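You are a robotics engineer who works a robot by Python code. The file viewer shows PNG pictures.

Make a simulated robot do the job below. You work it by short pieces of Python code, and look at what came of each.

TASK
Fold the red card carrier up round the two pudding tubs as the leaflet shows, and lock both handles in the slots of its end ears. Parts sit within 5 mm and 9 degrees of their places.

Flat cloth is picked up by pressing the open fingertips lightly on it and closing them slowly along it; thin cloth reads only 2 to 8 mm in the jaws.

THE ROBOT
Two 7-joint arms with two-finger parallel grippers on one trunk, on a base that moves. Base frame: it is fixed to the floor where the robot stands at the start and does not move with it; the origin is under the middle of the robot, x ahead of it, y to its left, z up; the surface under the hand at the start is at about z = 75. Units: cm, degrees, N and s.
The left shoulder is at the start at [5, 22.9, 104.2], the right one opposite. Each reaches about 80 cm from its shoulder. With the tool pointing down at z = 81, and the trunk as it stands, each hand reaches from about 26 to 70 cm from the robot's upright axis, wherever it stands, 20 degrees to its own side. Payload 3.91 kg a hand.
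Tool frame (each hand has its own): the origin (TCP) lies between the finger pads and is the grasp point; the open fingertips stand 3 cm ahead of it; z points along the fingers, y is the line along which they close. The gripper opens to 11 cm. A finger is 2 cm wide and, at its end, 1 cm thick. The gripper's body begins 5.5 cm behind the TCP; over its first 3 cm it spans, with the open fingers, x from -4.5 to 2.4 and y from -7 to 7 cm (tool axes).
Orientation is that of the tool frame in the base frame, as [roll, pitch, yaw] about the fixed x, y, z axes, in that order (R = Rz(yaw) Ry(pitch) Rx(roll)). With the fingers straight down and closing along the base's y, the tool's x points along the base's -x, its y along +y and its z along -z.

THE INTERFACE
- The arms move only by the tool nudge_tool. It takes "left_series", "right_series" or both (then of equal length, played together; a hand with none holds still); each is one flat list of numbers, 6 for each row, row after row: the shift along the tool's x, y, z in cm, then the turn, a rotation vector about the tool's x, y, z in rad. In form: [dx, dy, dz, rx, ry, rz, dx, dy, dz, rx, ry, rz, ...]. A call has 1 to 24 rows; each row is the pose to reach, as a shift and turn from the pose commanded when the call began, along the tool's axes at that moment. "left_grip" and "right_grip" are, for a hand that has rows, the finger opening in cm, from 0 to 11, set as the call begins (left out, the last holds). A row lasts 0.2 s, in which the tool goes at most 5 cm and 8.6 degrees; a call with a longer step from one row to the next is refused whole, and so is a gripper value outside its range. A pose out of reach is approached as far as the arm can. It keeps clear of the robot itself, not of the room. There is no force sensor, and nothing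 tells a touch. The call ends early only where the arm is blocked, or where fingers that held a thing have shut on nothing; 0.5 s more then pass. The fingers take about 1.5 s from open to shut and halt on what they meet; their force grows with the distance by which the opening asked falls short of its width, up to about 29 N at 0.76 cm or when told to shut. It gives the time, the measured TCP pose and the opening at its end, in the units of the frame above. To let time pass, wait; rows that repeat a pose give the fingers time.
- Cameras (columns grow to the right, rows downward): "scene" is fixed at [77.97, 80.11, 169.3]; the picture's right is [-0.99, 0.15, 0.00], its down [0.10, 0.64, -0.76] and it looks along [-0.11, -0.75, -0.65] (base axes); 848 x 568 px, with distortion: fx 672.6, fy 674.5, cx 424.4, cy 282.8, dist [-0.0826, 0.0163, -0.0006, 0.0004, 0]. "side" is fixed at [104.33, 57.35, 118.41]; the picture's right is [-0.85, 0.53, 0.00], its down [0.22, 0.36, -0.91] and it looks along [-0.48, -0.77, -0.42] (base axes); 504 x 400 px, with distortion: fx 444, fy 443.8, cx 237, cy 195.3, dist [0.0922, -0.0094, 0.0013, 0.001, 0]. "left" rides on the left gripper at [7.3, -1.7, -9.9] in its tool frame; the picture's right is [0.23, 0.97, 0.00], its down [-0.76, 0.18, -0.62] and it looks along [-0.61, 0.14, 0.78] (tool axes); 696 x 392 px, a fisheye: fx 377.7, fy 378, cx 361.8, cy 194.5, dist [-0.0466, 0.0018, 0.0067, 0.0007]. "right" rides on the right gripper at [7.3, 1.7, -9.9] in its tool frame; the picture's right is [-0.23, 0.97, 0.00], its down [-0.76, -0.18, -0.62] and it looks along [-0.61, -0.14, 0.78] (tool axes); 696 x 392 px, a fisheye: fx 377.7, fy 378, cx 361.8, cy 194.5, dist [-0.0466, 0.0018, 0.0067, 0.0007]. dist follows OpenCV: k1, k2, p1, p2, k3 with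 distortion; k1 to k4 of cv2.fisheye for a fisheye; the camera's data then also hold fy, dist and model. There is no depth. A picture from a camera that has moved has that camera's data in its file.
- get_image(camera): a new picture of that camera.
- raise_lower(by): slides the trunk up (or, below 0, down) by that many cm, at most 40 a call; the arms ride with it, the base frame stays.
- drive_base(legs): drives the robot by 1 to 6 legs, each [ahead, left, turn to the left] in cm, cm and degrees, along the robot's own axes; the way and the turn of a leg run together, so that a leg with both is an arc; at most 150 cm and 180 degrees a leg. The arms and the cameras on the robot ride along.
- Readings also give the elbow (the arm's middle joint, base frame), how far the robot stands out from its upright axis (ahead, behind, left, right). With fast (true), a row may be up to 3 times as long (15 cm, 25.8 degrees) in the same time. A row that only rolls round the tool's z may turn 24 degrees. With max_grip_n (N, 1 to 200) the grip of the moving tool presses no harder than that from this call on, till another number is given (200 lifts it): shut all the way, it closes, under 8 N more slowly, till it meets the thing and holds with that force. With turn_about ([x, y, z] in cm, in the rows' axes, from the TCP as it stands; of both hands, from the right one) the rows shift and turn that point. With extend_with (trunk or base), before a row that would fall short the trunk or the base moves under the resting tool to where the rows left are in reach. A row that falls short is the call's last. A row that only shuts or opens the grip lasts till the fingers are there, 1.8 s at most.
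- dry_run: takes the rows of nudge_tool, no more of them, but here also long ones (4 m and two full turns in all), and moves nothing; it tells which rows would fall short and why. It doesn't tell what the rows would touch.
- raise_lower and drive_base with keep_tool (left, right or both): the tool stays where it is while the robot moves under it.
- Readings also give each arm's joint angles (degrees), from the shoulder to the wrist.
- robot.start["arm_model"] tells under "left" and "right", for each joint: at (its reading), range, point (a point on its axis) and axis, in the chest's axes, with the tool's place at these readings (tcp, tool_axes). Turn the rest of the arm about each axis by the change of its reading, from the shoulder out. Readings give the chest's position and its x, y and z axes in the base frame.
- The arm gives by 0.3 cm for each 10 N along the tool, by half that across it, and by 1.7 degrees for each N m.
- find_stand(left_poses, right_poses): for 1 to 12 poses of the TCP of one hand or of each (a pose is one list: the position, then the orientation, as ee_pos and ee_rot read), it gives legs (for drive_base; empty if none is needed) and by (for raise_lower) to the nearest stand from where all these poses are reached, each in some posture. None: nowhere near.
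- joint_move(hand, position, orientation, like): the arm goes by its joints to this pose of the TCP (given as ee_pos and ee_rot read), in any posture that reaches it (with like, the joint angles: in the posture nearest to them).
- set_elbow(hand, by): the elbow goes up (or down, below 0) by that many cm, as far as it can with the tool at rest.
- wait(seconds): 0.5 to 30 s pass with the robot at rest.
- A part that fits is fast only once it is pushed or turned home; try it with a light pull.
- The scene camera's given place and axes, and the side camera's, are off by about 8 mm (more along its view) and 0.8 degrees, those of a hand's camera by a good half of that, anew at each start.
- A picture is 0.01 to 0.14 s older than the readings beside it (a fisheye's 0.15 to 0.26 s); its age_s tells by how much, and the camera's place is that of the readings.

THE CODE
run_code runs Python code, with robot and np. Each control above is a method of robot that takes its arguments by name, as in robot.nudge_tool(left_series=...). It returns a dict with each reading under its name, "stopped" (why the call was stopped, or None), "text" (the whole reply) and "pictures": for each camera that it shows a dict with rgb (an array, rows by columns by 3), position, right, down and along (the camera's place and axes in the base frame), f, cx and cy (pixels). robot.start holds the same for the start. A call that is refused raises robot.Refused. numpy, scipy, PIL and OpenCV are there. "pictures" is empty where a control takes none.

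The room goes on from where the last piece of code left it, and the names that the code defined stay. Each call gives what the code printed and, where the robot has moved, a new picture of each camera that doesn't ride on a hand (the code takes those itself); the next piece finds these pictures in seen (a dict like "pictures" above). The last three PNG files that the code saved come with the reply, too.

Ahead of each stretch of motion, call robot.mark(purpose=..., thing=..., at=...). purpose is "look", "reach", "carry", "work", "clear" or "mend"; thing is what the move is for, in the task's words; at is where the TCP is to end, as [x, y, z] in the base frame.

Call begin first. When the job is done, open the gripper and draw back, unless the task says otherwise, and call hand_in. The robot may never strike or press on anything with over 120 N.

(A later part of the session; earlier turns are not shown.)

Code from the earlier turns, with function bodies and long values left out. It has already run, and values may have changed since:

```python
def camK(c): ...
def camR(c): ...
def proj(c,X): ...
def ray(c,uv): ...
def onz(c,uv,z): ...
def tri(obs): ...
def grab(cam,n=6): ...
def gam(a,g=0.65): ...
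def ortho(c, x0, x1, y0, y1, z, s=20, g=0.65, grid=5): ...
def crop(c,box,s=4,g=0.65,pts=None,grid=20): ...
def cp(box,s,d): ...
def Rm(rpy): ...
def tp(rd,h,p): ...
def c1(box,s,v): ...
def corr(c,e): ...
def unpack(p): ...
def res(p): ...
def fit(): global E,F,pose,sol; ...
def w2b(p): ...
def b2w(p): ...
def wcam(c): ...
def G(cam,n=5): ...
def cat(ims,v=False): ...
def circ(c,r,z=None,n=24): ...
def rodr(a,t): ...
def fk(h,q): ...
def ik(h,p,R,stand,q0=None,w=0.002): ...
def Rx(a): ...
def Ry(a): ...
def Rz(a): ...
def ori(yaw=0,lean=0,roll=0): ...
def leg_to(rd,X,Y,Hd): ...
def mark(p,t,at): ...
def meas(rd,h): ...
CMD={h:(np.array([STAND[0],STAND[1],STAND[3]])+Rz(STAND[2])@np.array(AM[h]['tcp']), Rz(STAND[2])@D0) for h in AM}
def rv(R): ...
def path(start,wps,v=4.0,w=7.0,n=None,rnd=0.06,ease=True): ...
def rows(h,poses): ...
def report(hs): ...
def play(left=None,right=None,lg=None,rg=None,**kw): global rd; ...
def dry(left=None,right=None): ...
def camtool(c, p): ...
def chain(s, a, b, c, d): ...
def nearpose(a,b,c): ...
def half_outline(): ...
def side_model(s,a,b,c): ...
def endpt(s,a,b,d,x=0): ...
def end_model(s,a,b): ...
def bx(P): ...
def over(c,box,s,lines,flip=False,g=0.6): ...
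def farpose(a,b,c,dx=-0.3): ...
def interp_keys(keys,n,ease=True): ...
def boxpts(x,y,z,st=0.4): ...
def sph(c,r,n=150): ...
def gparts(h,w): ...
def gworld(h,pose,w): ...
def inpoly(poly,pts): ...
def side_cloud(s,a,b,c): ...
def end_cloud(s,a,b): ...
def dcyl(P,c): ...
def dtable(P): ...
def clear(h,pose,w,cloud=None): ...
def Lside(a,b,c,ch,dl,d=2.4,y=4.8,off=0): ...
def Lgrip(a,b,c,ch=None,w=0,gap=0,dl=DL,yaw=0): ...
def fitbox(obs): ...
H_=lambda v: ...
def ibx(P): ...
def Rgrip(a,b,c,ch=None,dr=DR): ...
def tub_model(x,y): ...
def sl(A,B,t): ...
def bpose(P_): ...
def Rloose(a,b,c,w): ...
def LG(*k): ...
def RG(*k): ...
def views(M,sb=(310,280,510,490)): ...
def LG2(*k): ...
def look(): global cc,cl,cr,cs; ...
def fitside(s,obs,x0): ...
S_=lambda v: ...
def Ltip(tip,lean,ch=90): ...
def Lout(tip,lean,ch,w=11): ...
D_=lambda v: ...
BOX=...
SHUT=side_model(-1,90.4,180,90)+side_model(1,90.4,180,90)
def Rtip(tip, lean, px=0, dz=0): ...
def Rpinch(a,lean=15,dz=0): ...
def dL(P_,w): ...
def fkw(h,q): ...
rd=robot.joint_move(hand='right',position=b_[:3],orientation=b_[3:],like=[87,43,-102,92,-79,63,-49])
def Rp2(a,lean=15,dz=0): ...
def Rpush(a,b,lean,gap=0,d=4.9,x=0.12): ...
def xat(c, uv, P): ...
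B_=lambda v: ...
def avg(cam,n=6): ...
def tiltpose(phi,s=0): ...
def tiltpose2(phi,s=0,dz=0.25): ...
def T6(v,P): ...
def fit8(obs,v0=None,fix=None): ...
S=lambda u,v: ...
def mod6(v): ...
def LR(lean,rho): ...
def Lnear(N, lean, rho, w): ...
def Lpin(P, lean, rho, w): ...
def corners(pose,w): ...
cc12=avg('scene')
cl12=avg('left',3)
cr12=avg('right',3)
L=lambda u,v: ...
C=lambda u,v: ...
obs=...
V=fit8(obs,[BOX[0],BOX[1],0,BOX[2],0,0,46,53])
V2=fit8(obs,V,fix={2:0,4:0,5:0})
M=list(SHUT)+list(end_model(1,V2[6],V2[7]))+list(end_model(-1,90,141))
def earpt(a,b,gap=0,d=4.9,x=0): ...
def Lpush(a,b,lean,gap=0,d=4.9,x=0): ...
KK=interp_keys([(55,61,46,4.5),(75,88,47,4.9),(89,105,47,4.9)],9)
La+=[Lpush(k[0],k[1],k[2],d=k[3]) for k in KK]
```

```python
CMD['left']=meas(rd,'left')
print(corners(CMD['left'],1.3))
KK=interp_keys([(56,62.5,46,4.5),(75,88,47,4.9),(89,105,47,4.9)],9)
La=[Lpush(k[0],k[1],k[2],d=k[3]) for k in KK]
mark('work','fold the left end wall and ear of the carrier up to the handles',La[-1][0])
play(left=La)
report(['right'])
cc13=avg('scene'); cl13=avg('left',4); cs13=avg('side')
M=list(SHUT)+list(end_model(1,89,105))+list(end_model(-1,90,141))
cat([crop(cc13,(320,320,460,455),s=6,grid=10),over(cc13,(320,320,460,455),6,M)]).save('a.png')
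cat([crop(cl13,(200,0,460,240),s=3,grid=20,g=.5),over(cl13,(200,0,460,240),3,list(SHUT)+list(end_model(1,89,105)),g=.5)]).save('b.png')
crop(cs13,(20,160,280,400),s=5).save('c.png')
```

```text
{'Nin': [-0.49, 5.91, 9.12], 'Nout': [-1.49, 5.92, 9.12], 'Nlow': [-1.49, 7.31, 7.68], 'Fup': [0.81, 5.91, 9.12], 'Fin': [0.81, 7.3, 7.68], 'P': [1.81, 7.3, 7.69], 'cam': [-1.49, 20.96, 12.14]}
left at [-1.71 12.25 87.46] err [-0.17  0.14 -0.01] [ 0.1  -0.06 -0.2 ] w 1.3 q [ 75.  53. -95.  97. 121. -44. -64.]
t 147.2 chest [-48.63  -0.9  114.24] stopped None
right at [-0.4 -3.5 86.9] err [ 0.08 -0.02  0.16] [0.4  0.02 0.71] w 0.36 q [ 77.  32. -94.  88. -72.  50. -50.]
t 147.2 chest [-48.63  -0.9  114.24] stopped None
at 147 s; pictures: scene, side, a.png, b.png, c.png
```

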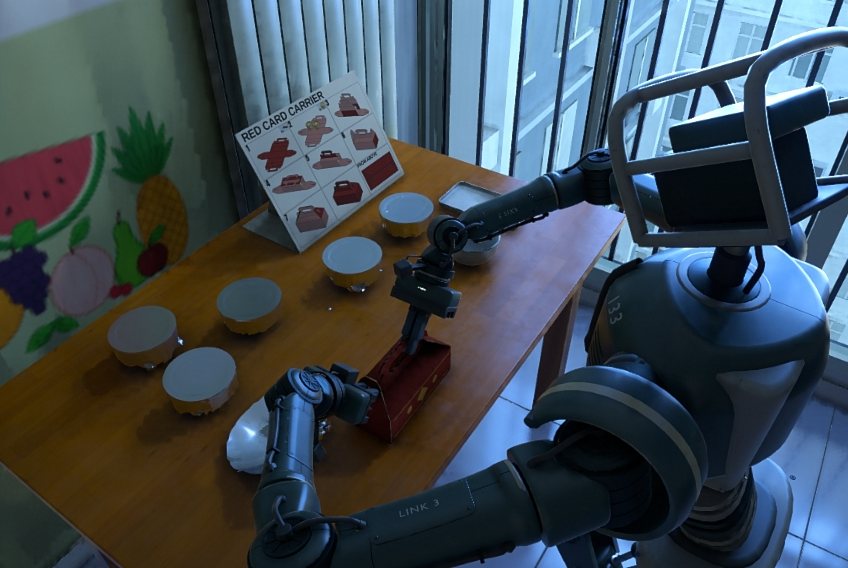

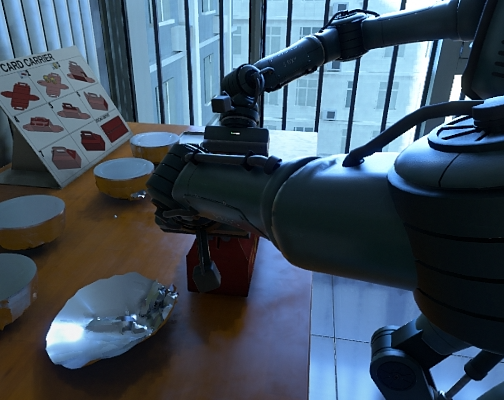

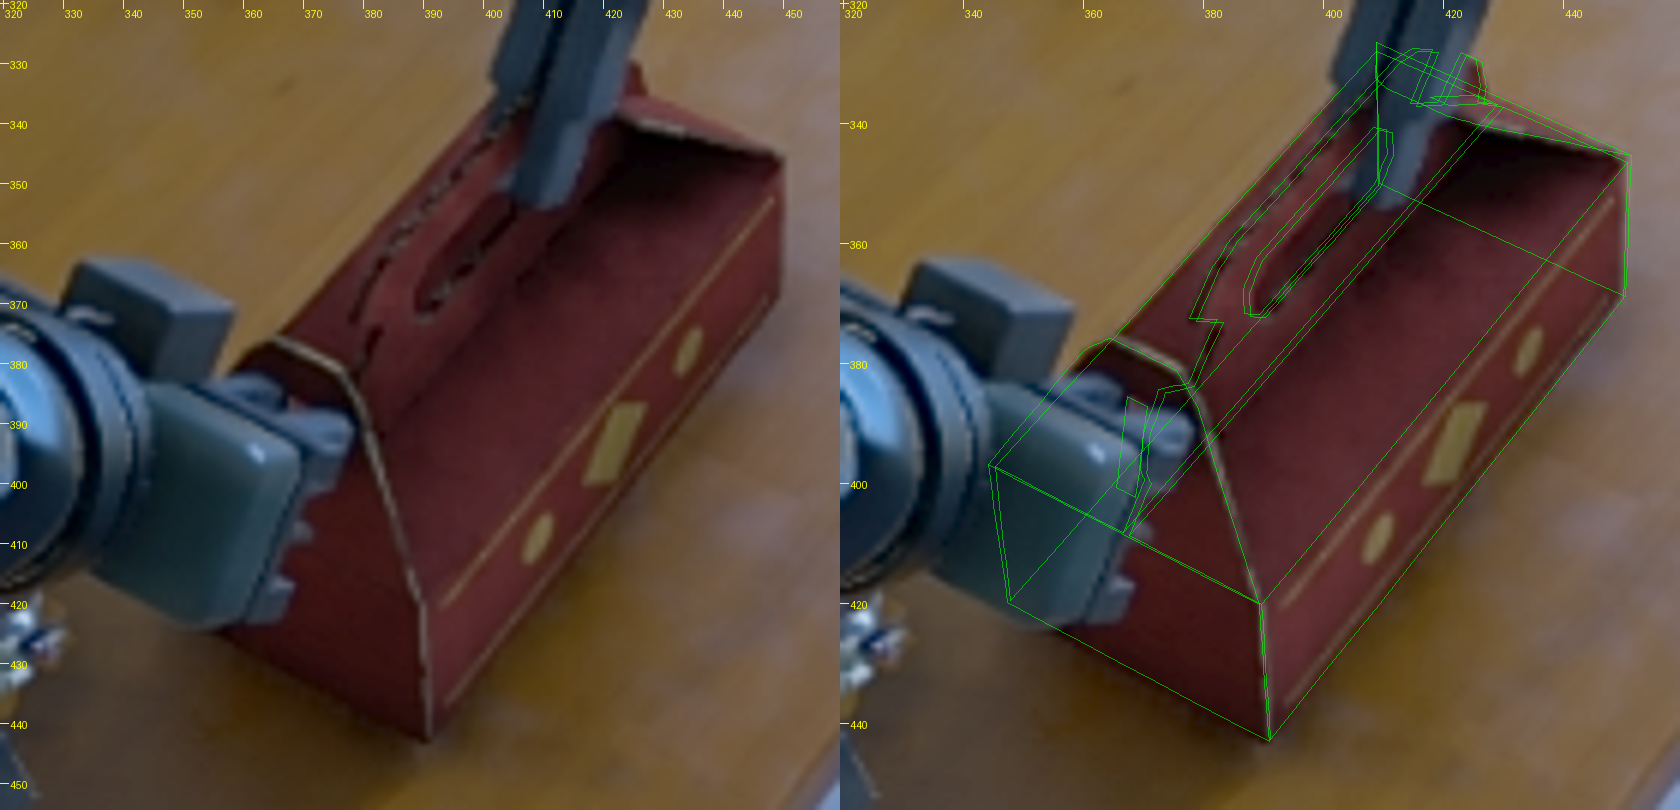

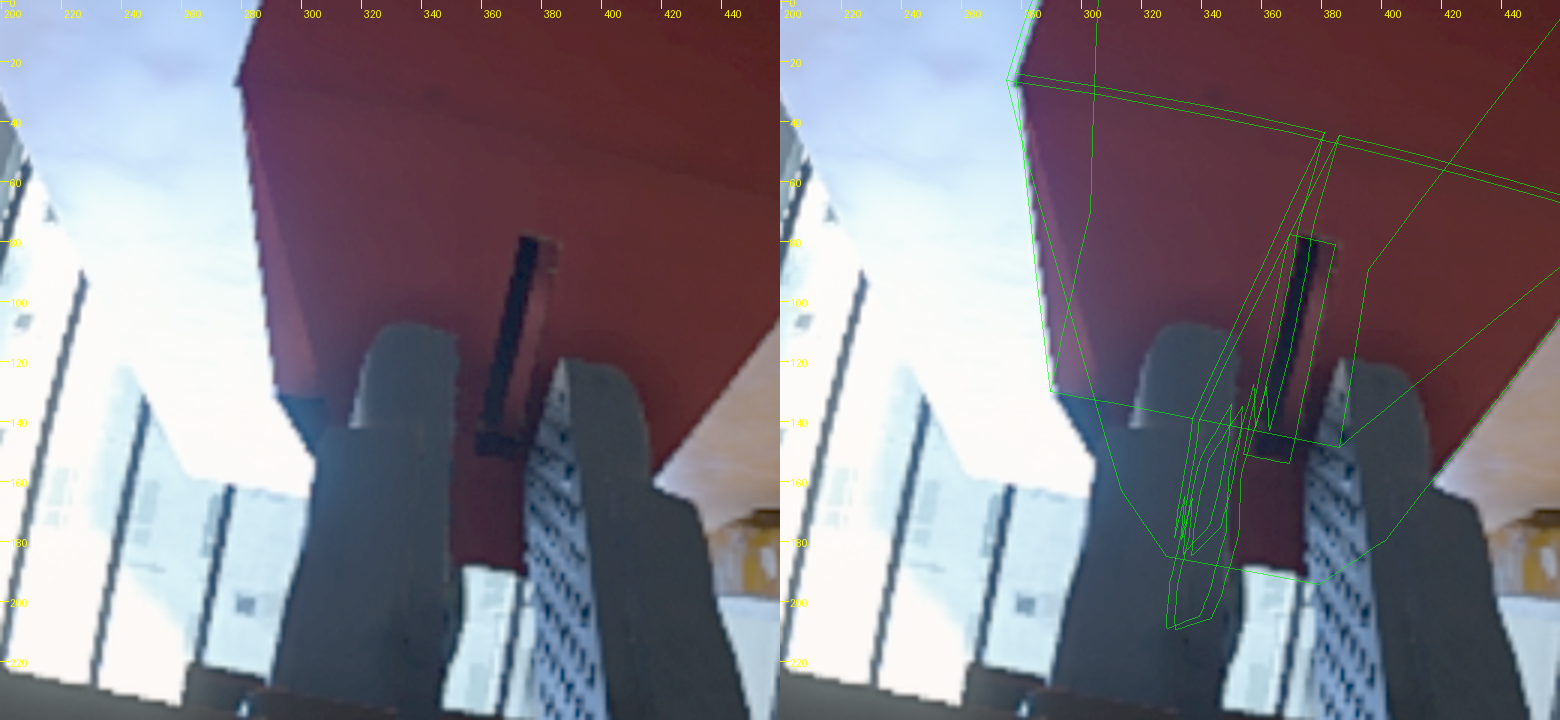

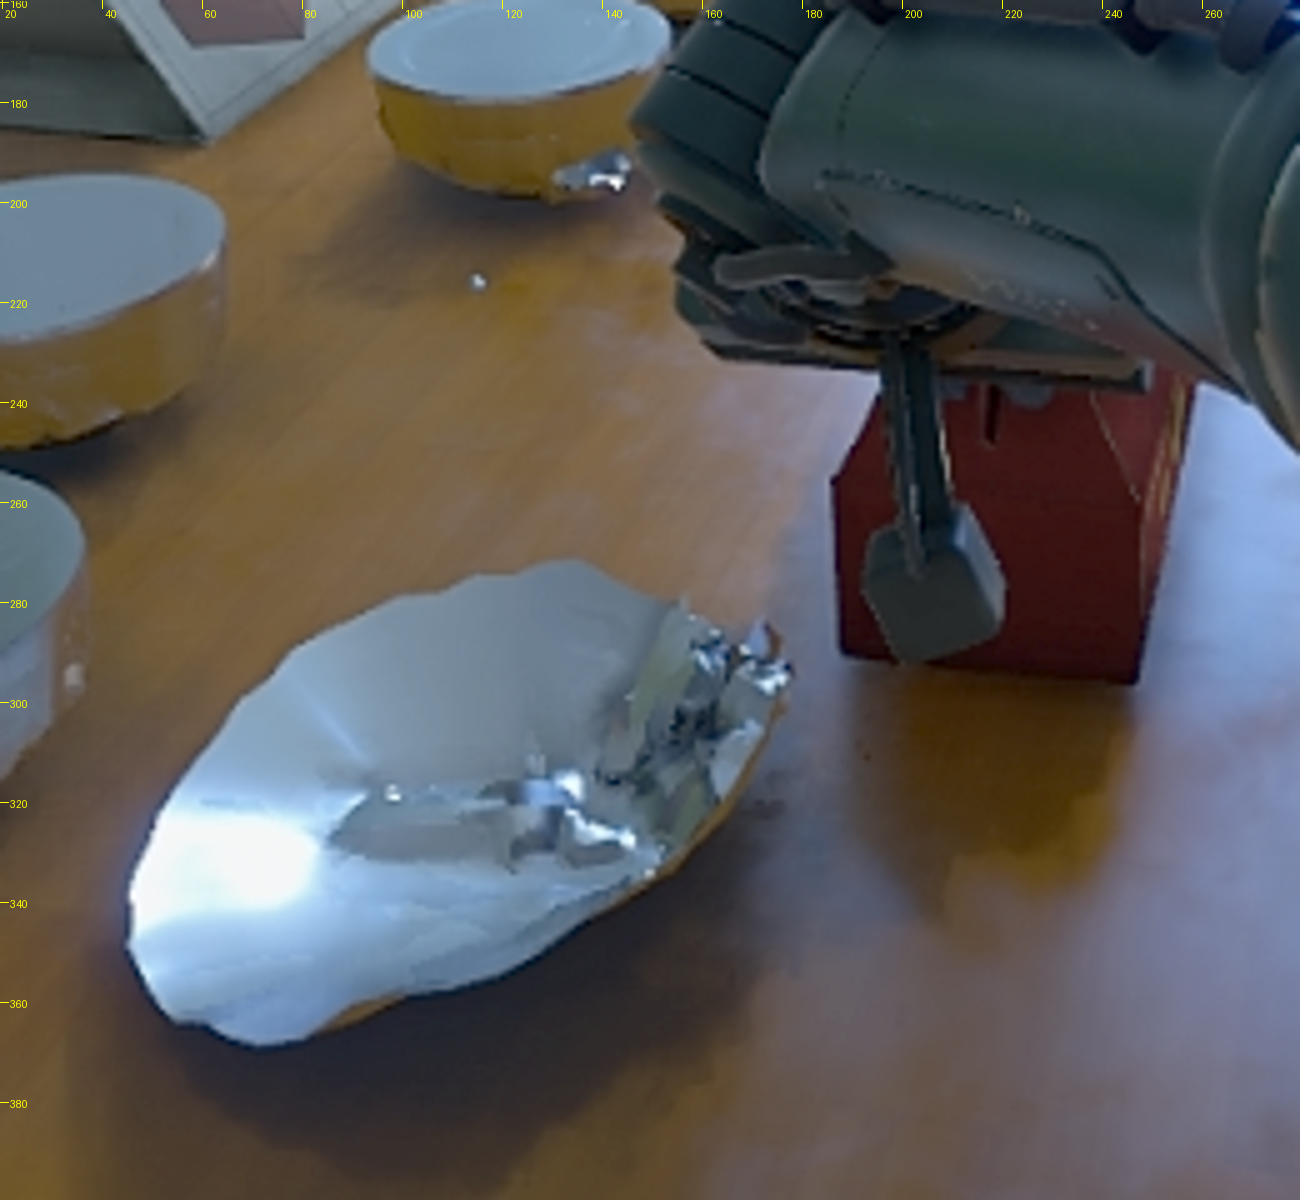

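```python
cl13=avg('left',12)
crop(cl13,(345,68,400,160),s=14,grid=10,g=.45).save('a.png')
im=cl13['rgb'].astype(float)
for v in (84,95,106,117,128,138):
    print(v,' '.join('%d:%d/%d/%d'%(u,*im[v-1:v+2,u].mean(0)) for u in range(int(378-(v-84)*0.21)-9,int(378-(v-84)*0.21)+11)))
print(np.round(ibx(np.array(cl13['position'])),2))
```

```text
84 369:34/10/15 370:32/12/17 371:20/8/13 372:10/5/10 373:3/2/8 374:1/3/8 375:1/3/9 376:1/3/8 377:2/2/8 378:3/2/7 379:11/5/11 380:18/8/14 381:20/7/13 382:20/7/13 383:20/7/12 384:21/6/11 385:24/7/11 386:31/11/14 387:34/10/13 388:35/10/13
95 366:32/11/16 367:32/11/16 368:29/12/17 369:19/8/14 370:6/2/8 371:3/3/10 372:2/4/10 373:2/4/10 374:2/3/9 375:3/2/8 376:9/4/10 377:17/6/12 378:28/12/17 379:31/12/18 380:30/11/16 381:29/11/16 382:27/10/14 383:25/7/11 384:28/8/12 385:32/10/13
106 364:29/10/16 365:28/11/17 366:20/7/14 367:11/4/11 368:5/3/11 369:2/3/10 370:1/4/10 371:2/4/10 372:3/3/10 373:5/2/8 374:15/6/13 375:30/14/20 376:36/15/21 377:39/16/22 378:39/16/22 379:38/16/21 380:36/17/20 381:31/12/16 382:28/9/13 383:28/9/12
117 362:22/8/15 363:21/9/16 364:15/7/14 365:6/4/11 366:3/4/11 367:3/5/12 368:2/5/12 369:2/5/11 370:3/4/10 371:6/4/10 372:12/5/11 373:25/11/17 374:31/13/19 375:31/12/18 376:31/12/18 377:28/12/17 378:23/8/13 379:20/7/12 380:21/7/12 381:22/7/12
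128 359:15/7/15 360:13/7/15 361:11/7/14 362:8/6/13 363:5/5/12 364:3/6/12 365:3/6/12 366:3/6/12 367:4/6/12 368:5/4/10 369:11/5/12 370:20/10/16 371:24/10/16 372:26/10/16 373:26/10/16 374:25/10/16 375:23/11/16 376:16/7/13 377:10/4/9 378:8/5/10
138 357:14/7/15 358:14/7/15 359:11/7/14 360:7/6/12 361:5/5/12 362:4/5/12 363:4/6/12 364:3/6/12 365:4/6/12 366:4/5/12 367:6/5/11 368:11/7/13 369:13/7/13 370:14/7/13 371:14/7/13 372:14/7/13 373:15/10/15 374:13/9/14 375:6/4/9 376:6/4/10
[-1.93 24.35 89.03]
at 147 s; pictures: a.png
```

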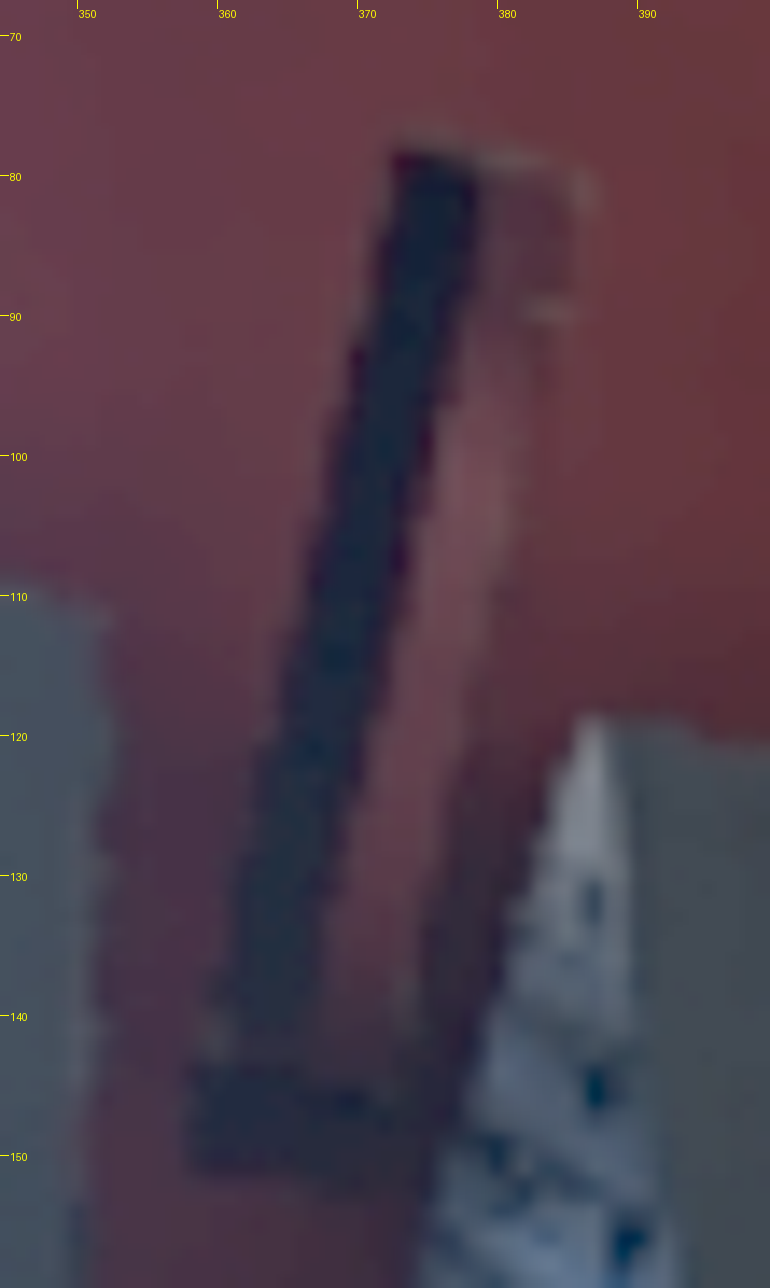

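```python
R_C=(CMD['right'][0]+[0.12,0,0],CMD['right'][1])
La=[Lpush(90,b,l,x=0.1) for b,l in ((107,47),(109.5,46.7),(111,46.5))]
Rs=path(CMD['right'],[R_C],n=2); Rs+=Rs[-1:]
mark('work','lock the handles in the slot of the left end ear',Lpush(90,142.5,40)[0])
play(left=La,right=Rs)
cl14=avg('left',12)
crop(cl14,(335,60,400,160),s=12,grid=10,g=.45).save('a.png')
im=cl14['rgb'].astype(float)
for v in (84,95,106,117):
    print(v,' '.join('%d:%d/%d/%d'%(u,*im[v-1:v+2,u].mean(0)) for u in range(int(375-(v-84)*0.21)-11,int(375-(v-84)*0.21)+12)))
print(np.round(ibx(np.array(cl14['position'])),2))
```

```text
left at [-1.61 11.54 87.3 ] err [-0.21  0.04 -0.05] [-0.01  0.21 -0.19] w 1.29 q [ 75.  52. -95.  97. 121. -44. -62.]
right at [-0.38 -3.44 86.9 ] err [-0.03  0.04  0.16] [0.4  0.02 0.71] w 0.36 q [ 77.  32. -94.  88. -72.  50. -50.]
t 148.1 chest [-48.63  -0.91 114.23] stopped None
84 364:33/10/16 365:33/10/16 366:33/10/15 367:33/10/15 368:33/10/15 369:33/10/15 370:33/10/15 371:32/11/15 372:29/11/15 373:24/11/15 374:13/7/11 375:3/2/7 376:2/4/8 377:2/4/9 378:2/4/9 379:2/3/8 380:3/3/8 381:4/2/7 382:10/4/9 383:18/8/14 384:20/7/13 385:20/7/12 386:21/7/12
95 361:31/10/16 362:32/10/16 363:32/10/16 364:32/10/16 365:32/11/16 366:33/11/16 367:33/11/16 368:34/11/16 369:34/12/17 370:31/13/18 371:17/7/12 372:7/3/8 373:4/4/10 374:2/4/10 375:2/4/10 376:2/4/10 377:3/5/10 378:4/4/9 379:8/5/10 380:13/6/11 381:17/7/12 382:20/7/13 383:20/7/12
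106 359:25/9/16 360:26/9/16 361:27/9/16 362:28/10/16 363:28/10/16 364:28/10/16 365:29/10/16 366:29/10/16 367:27/11/16 368:21/9/15 369:13/7/13 370:5/4/10 371:4/5/11 372:3/5/11 373:3/5/11 374:3/5/11 375:4/4/9 376:8/4/10 377:16/6/11 378:31/14/19 379:35/15/19 380:34/14/18 381:29/11/16
117 357:17/8/15 358:18/8/15 359:18/8/15 360:18/8/15 361:19/8/15 362:19/8/15 363:20/8/15 364:20/9/15 365:19/10/16 366:13/7/14 367:6/5/11 368:4/5/12 369:3/5/12 370:2/5/11 371:3/5/11 372:4/6/11 373:5/4/9 374:13/6/11 375:26/11/16 376:39/16/22 377:46/20/25 378:46/20/25 379:36/15/20
[-1.91 23.62 89.12]
at 148 s; pictures: scene, side, a.png
```

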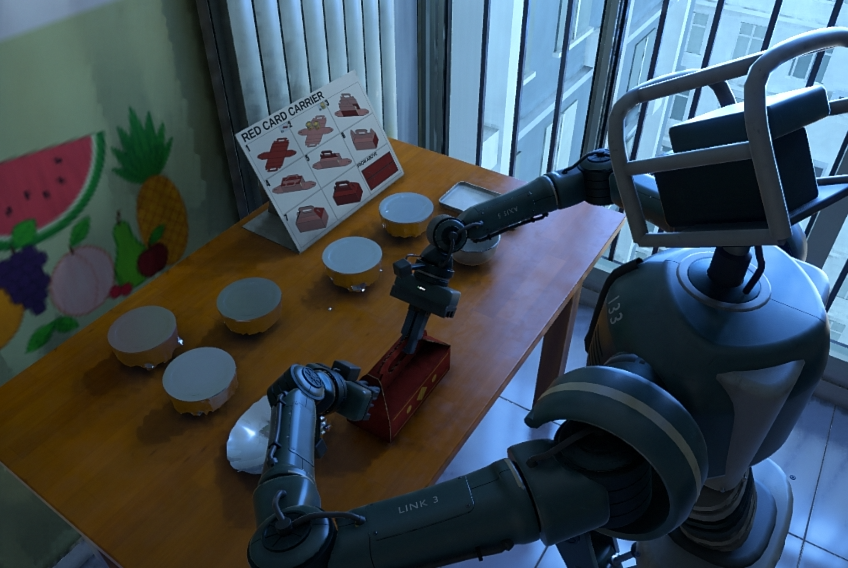

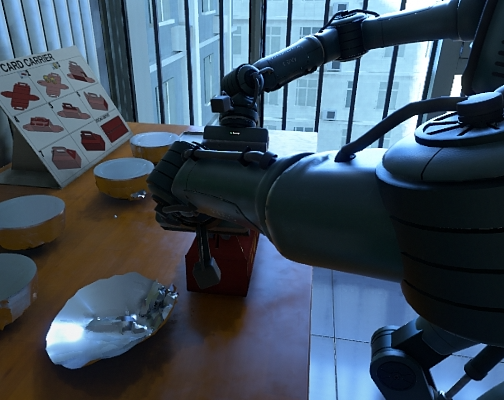

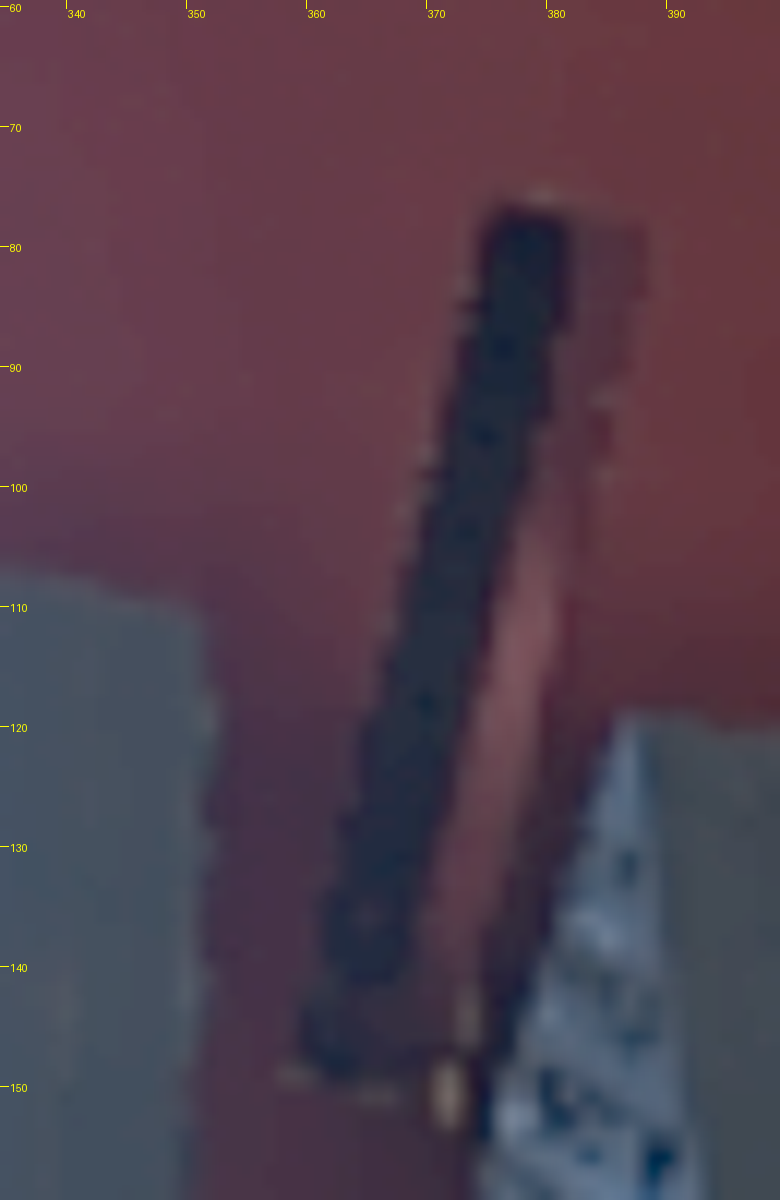

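```python
R_C=(CMD['right'][0]+[0.10,0,0],CMD['right'][1])
La=[Lpush(90,b,l,x=0.2) for b,l in ((111.3,46.5),(112.3,46.4),(114.5,46.1),(117.5,45.6),(120.5,45),(123,44.5),(124.5,44.2))]
Rs=path(CMD['right'],[R_C],n=2); Rs+=Rs[-1:]*5
play(left=La,right=Rs)
cl15=avg('left',8); cc15=avg('scene'); cs15=avg('side')
M=list(SHUT)+list(end_model(1,90,124.5))+list(end_model(-1,90,141))
cat([crop(cc15,(320,320,460,455),s=6,grid=10),over(cc15,(320,320,460,455),6,M)]).save('a.png')
cat([crop(cl15,(300,30,440,190),s=6,grid=20,g=.45),over(cl15,(300,30,440,190),6,list(SHUT)+list(end_model(1,90,124.5)),g=.45)]).save('b.png')
```

```text
left at [-1.32 10.31 87.09] err [-0.09 -0.12  0.14] [ 0.11 -0.14 -0.13] w 1.29 q [ 77.  50. -97.  97. 117. -43. -58.]
right at [-0.35 -3.49 86.84] err [-0.1  -0.01  0.1 ] [0.4  0.02 0.71] w 0.36 q [ 77.  32. -94.  88. -72.  50. -50.]
t 149.8 chest [-48.63  -0.91 114.23] stopped None
at 150 s; pictures: scene, side, a.png, b.png
```

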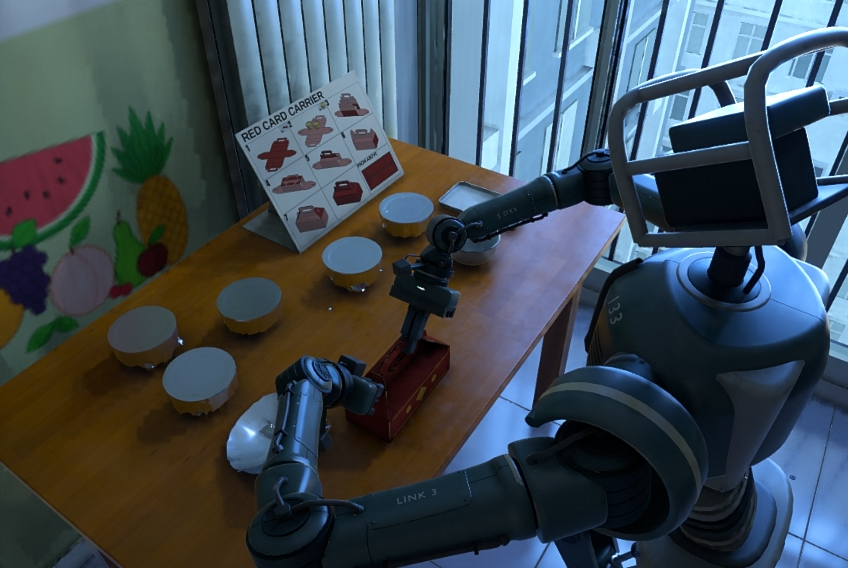

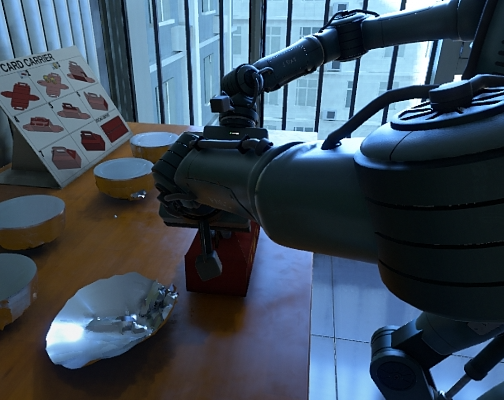

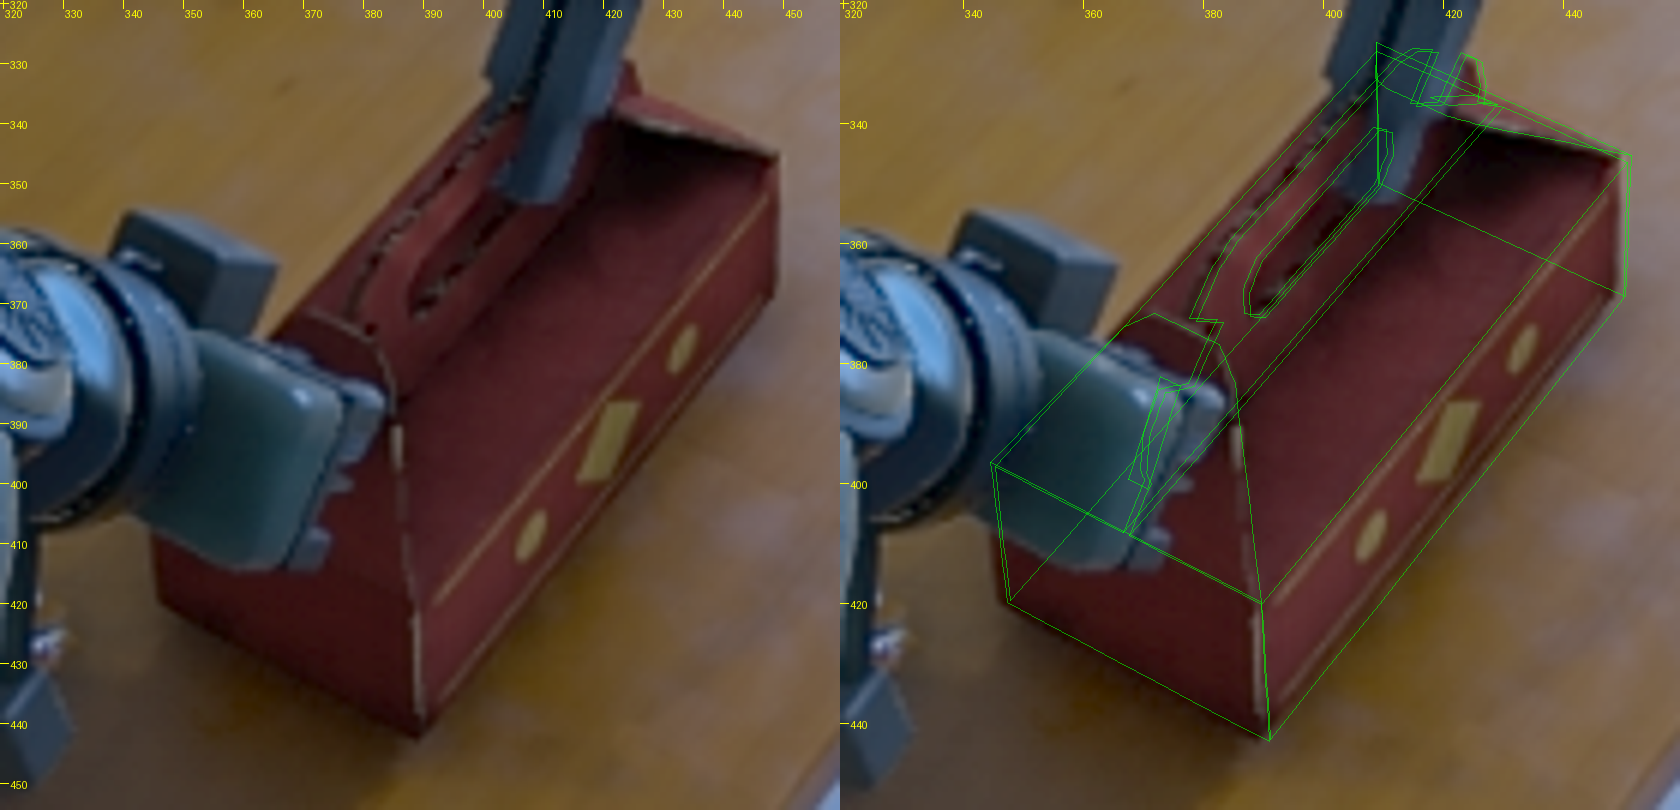

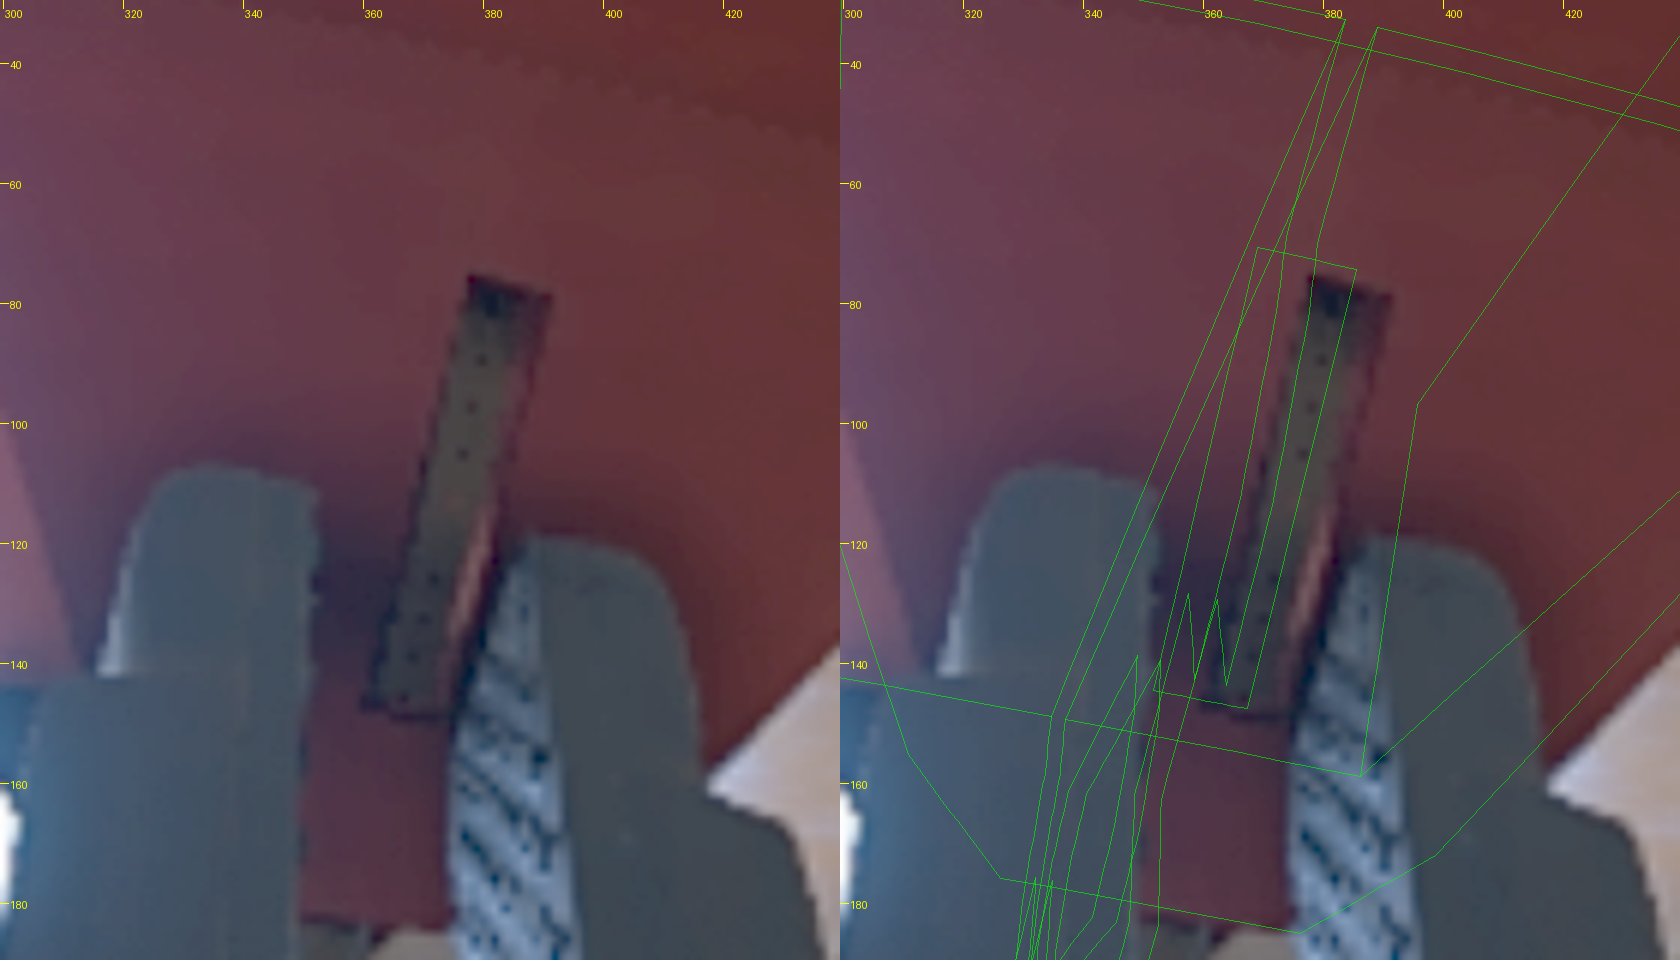

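```python
La=[Lpush(90,b,l,x=0.22) for b,l in ((126.5,43.8),(130,43),(134,42),(137.5,41.2),(140.3,40.5),(142,40.1),(142.5,40))]
play(left=La)
report(['right'])
cl16=avg('left',6); cc16=avg('scene'); cs16=avg('side')
BOX[0]=-0.56
M=list(SHUT)+list(end_model(1,90,141))+list(end_model(-1,90,141))
cat([crop(cc16,(320,320,460,455),s=6,grid=10),over(cc16,(320,320,460,455),6,M)]).save('a.png')
cat([crop(cl16,(270,10,480,200),s=4,grid=20,g=.45),over(cl16,(270,10,480,200),4,list(SHUT)+list(end_model(1,90,141)),g=.45)]).save('b.png')
p,R=meas(rd,'left'); print(np.round(ibx(p+R@np.array([-1,0,3.])),2), earpt(90,141), earpt(90,142.5))
```

```text
left at [-1.23  9.36 86.35] err [-0.1   0.17  0.23] [-0.19 -0.17  0.06] w 1.29 q [  79.   47. -100.   97.  112.  -43.  -51.]
t 151.4 chest [-48.68  -0.89 114.24] stopped None
right at [-0.29 -3.52 87.03] err [-0.04 -0.04  0.29] [ 0.4  -0.06  0.55] w 0.36 q [ 77.  32. -94.  88. -72.  50. -50.]
t 151.4 chest [-48.68  -0.89 114.24] stopped None
[-0.08  6.41 84.7 ] [ 0.    6.31 84.56] [ 0.    6.22 84.46]
at 151 s; pictures: scene, side, a.png, b.png
```

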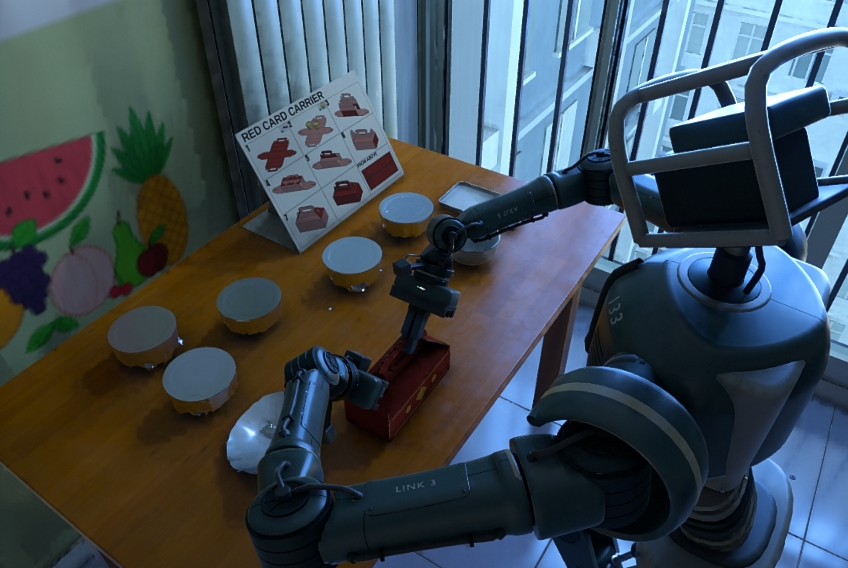

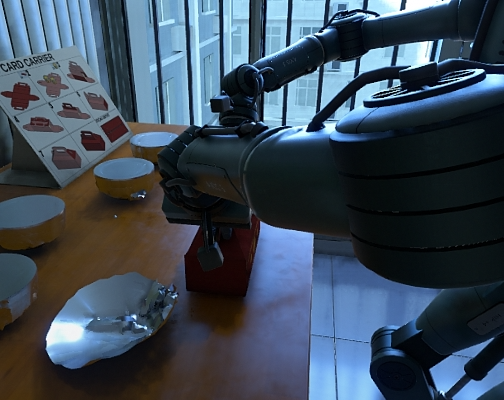

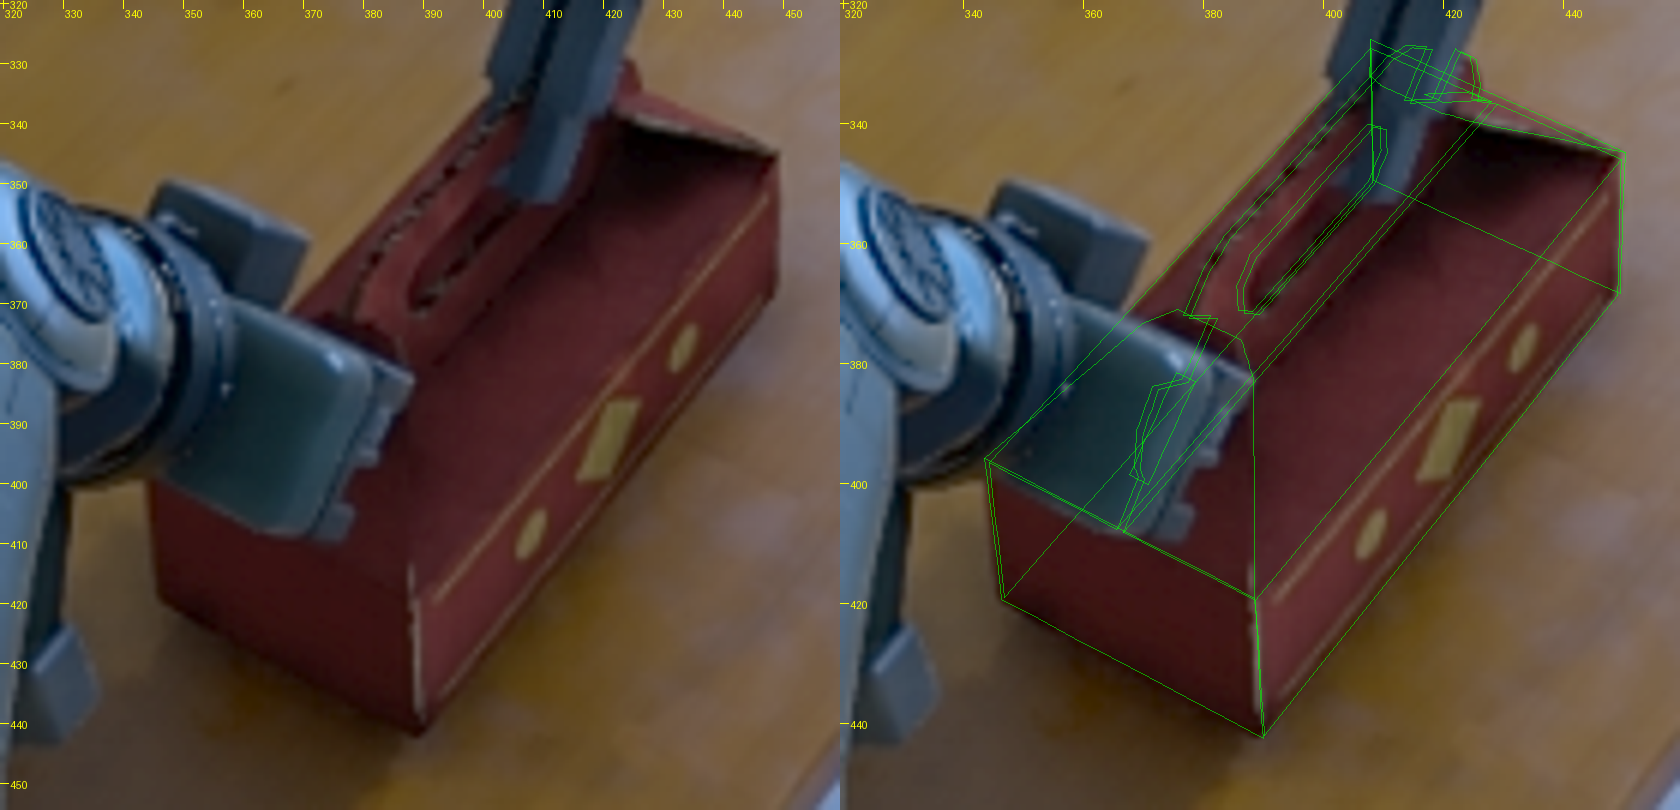

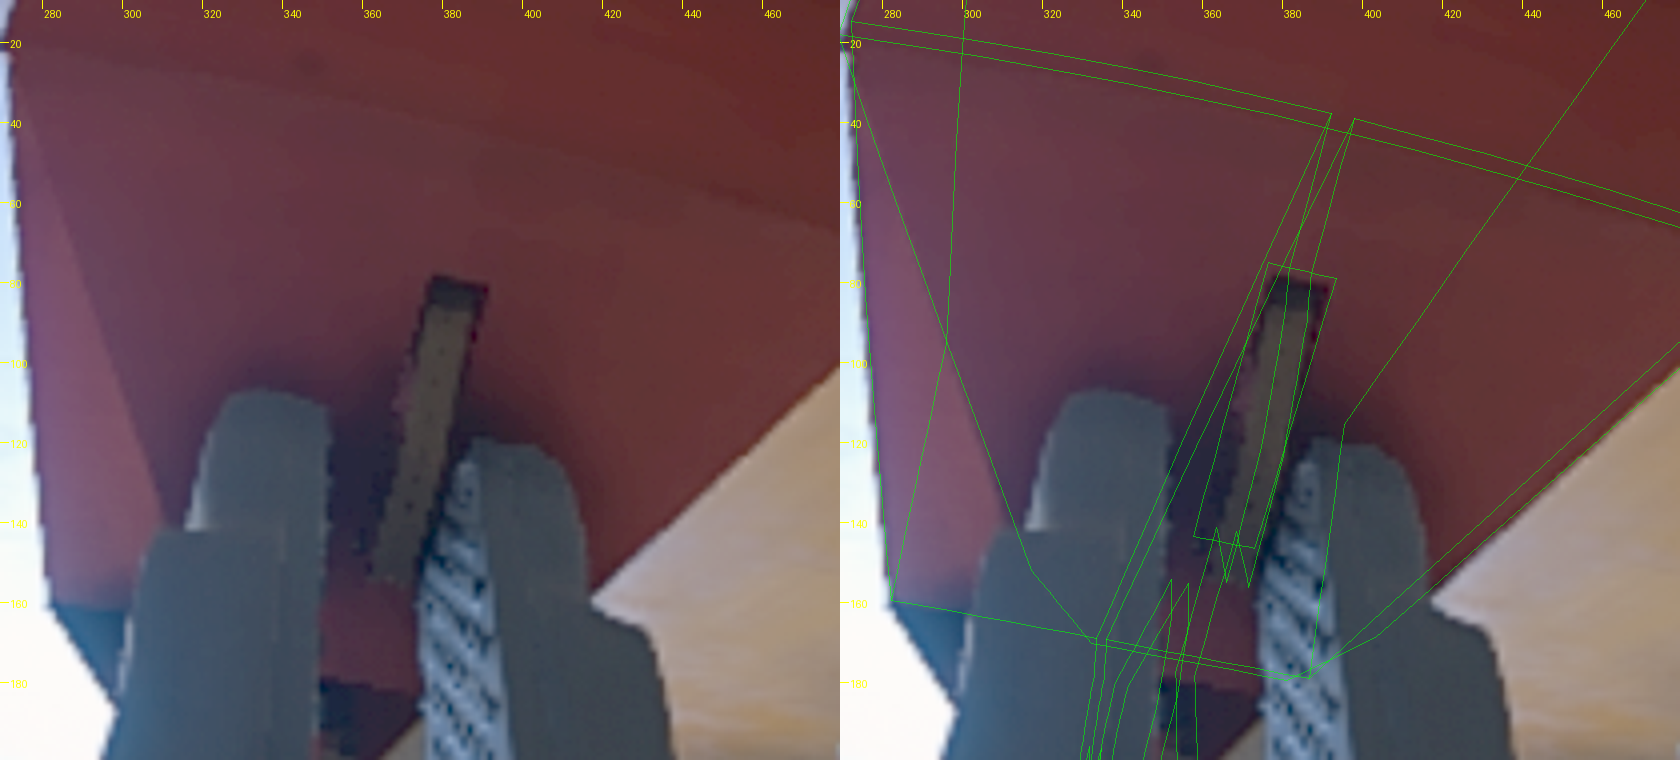

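```python
play(left=[Lpush(90,143.6,40),Lpush(90,144.5,40)])
mark('clear','left end ear of the carrier',Lpush(90,141,40,gap=2.2)[0])
play(left=path(CMD['left'],[Lpush(90,141,40,gap=2.2)],n=5))
report(['right'])
cl17=avg('left',6); cc17=avg('scene'); cs17=avg('side')
cat([crop(cc17,(320,320,460,455),s=6,grid=10),over(cc17,(320,320,460,455),6,M)]).save('a.png')
cat([crop(cl17,(270,0,480,190),s=4,grid=20,g=.45),over(cl17,(270,0,480,190),4,list(SHUT)+list(end_model(1,90,141)),g=.45)]).save('b.png')
```

```text
left at [-1.29  9.3  86.4 ] err [-0.17  0.24  0.42] [ 0.01 -0.15  0.06] w 1.29 q [  79.   47. -100.   97.  112.  -43.  -51.]
t 152.0 chest [-48.69  -0.89 114.23] stopped None
left at [-1.43 10.57 87.94] err [-0.21 -0.06  0.01] [-0.2  -0.01  0.03] w 1.29 q [ 80.  49. -98.  98. 113. -46. -52.]
t 153.5 chest [-48.62  -0.91 114.23] stopped None
right at [-0.21 -3.44 87.07] err [0.04 0.04 0.33] [0.4  0.02 0.61] w 0.36 q [ 77.  32. -94.  88. -72.  50. -50.]
t 153.5 chest [-48.62  -0.91 114.23] stopped None
at 153 s; pictures: scene, side, a.png, b.png
```

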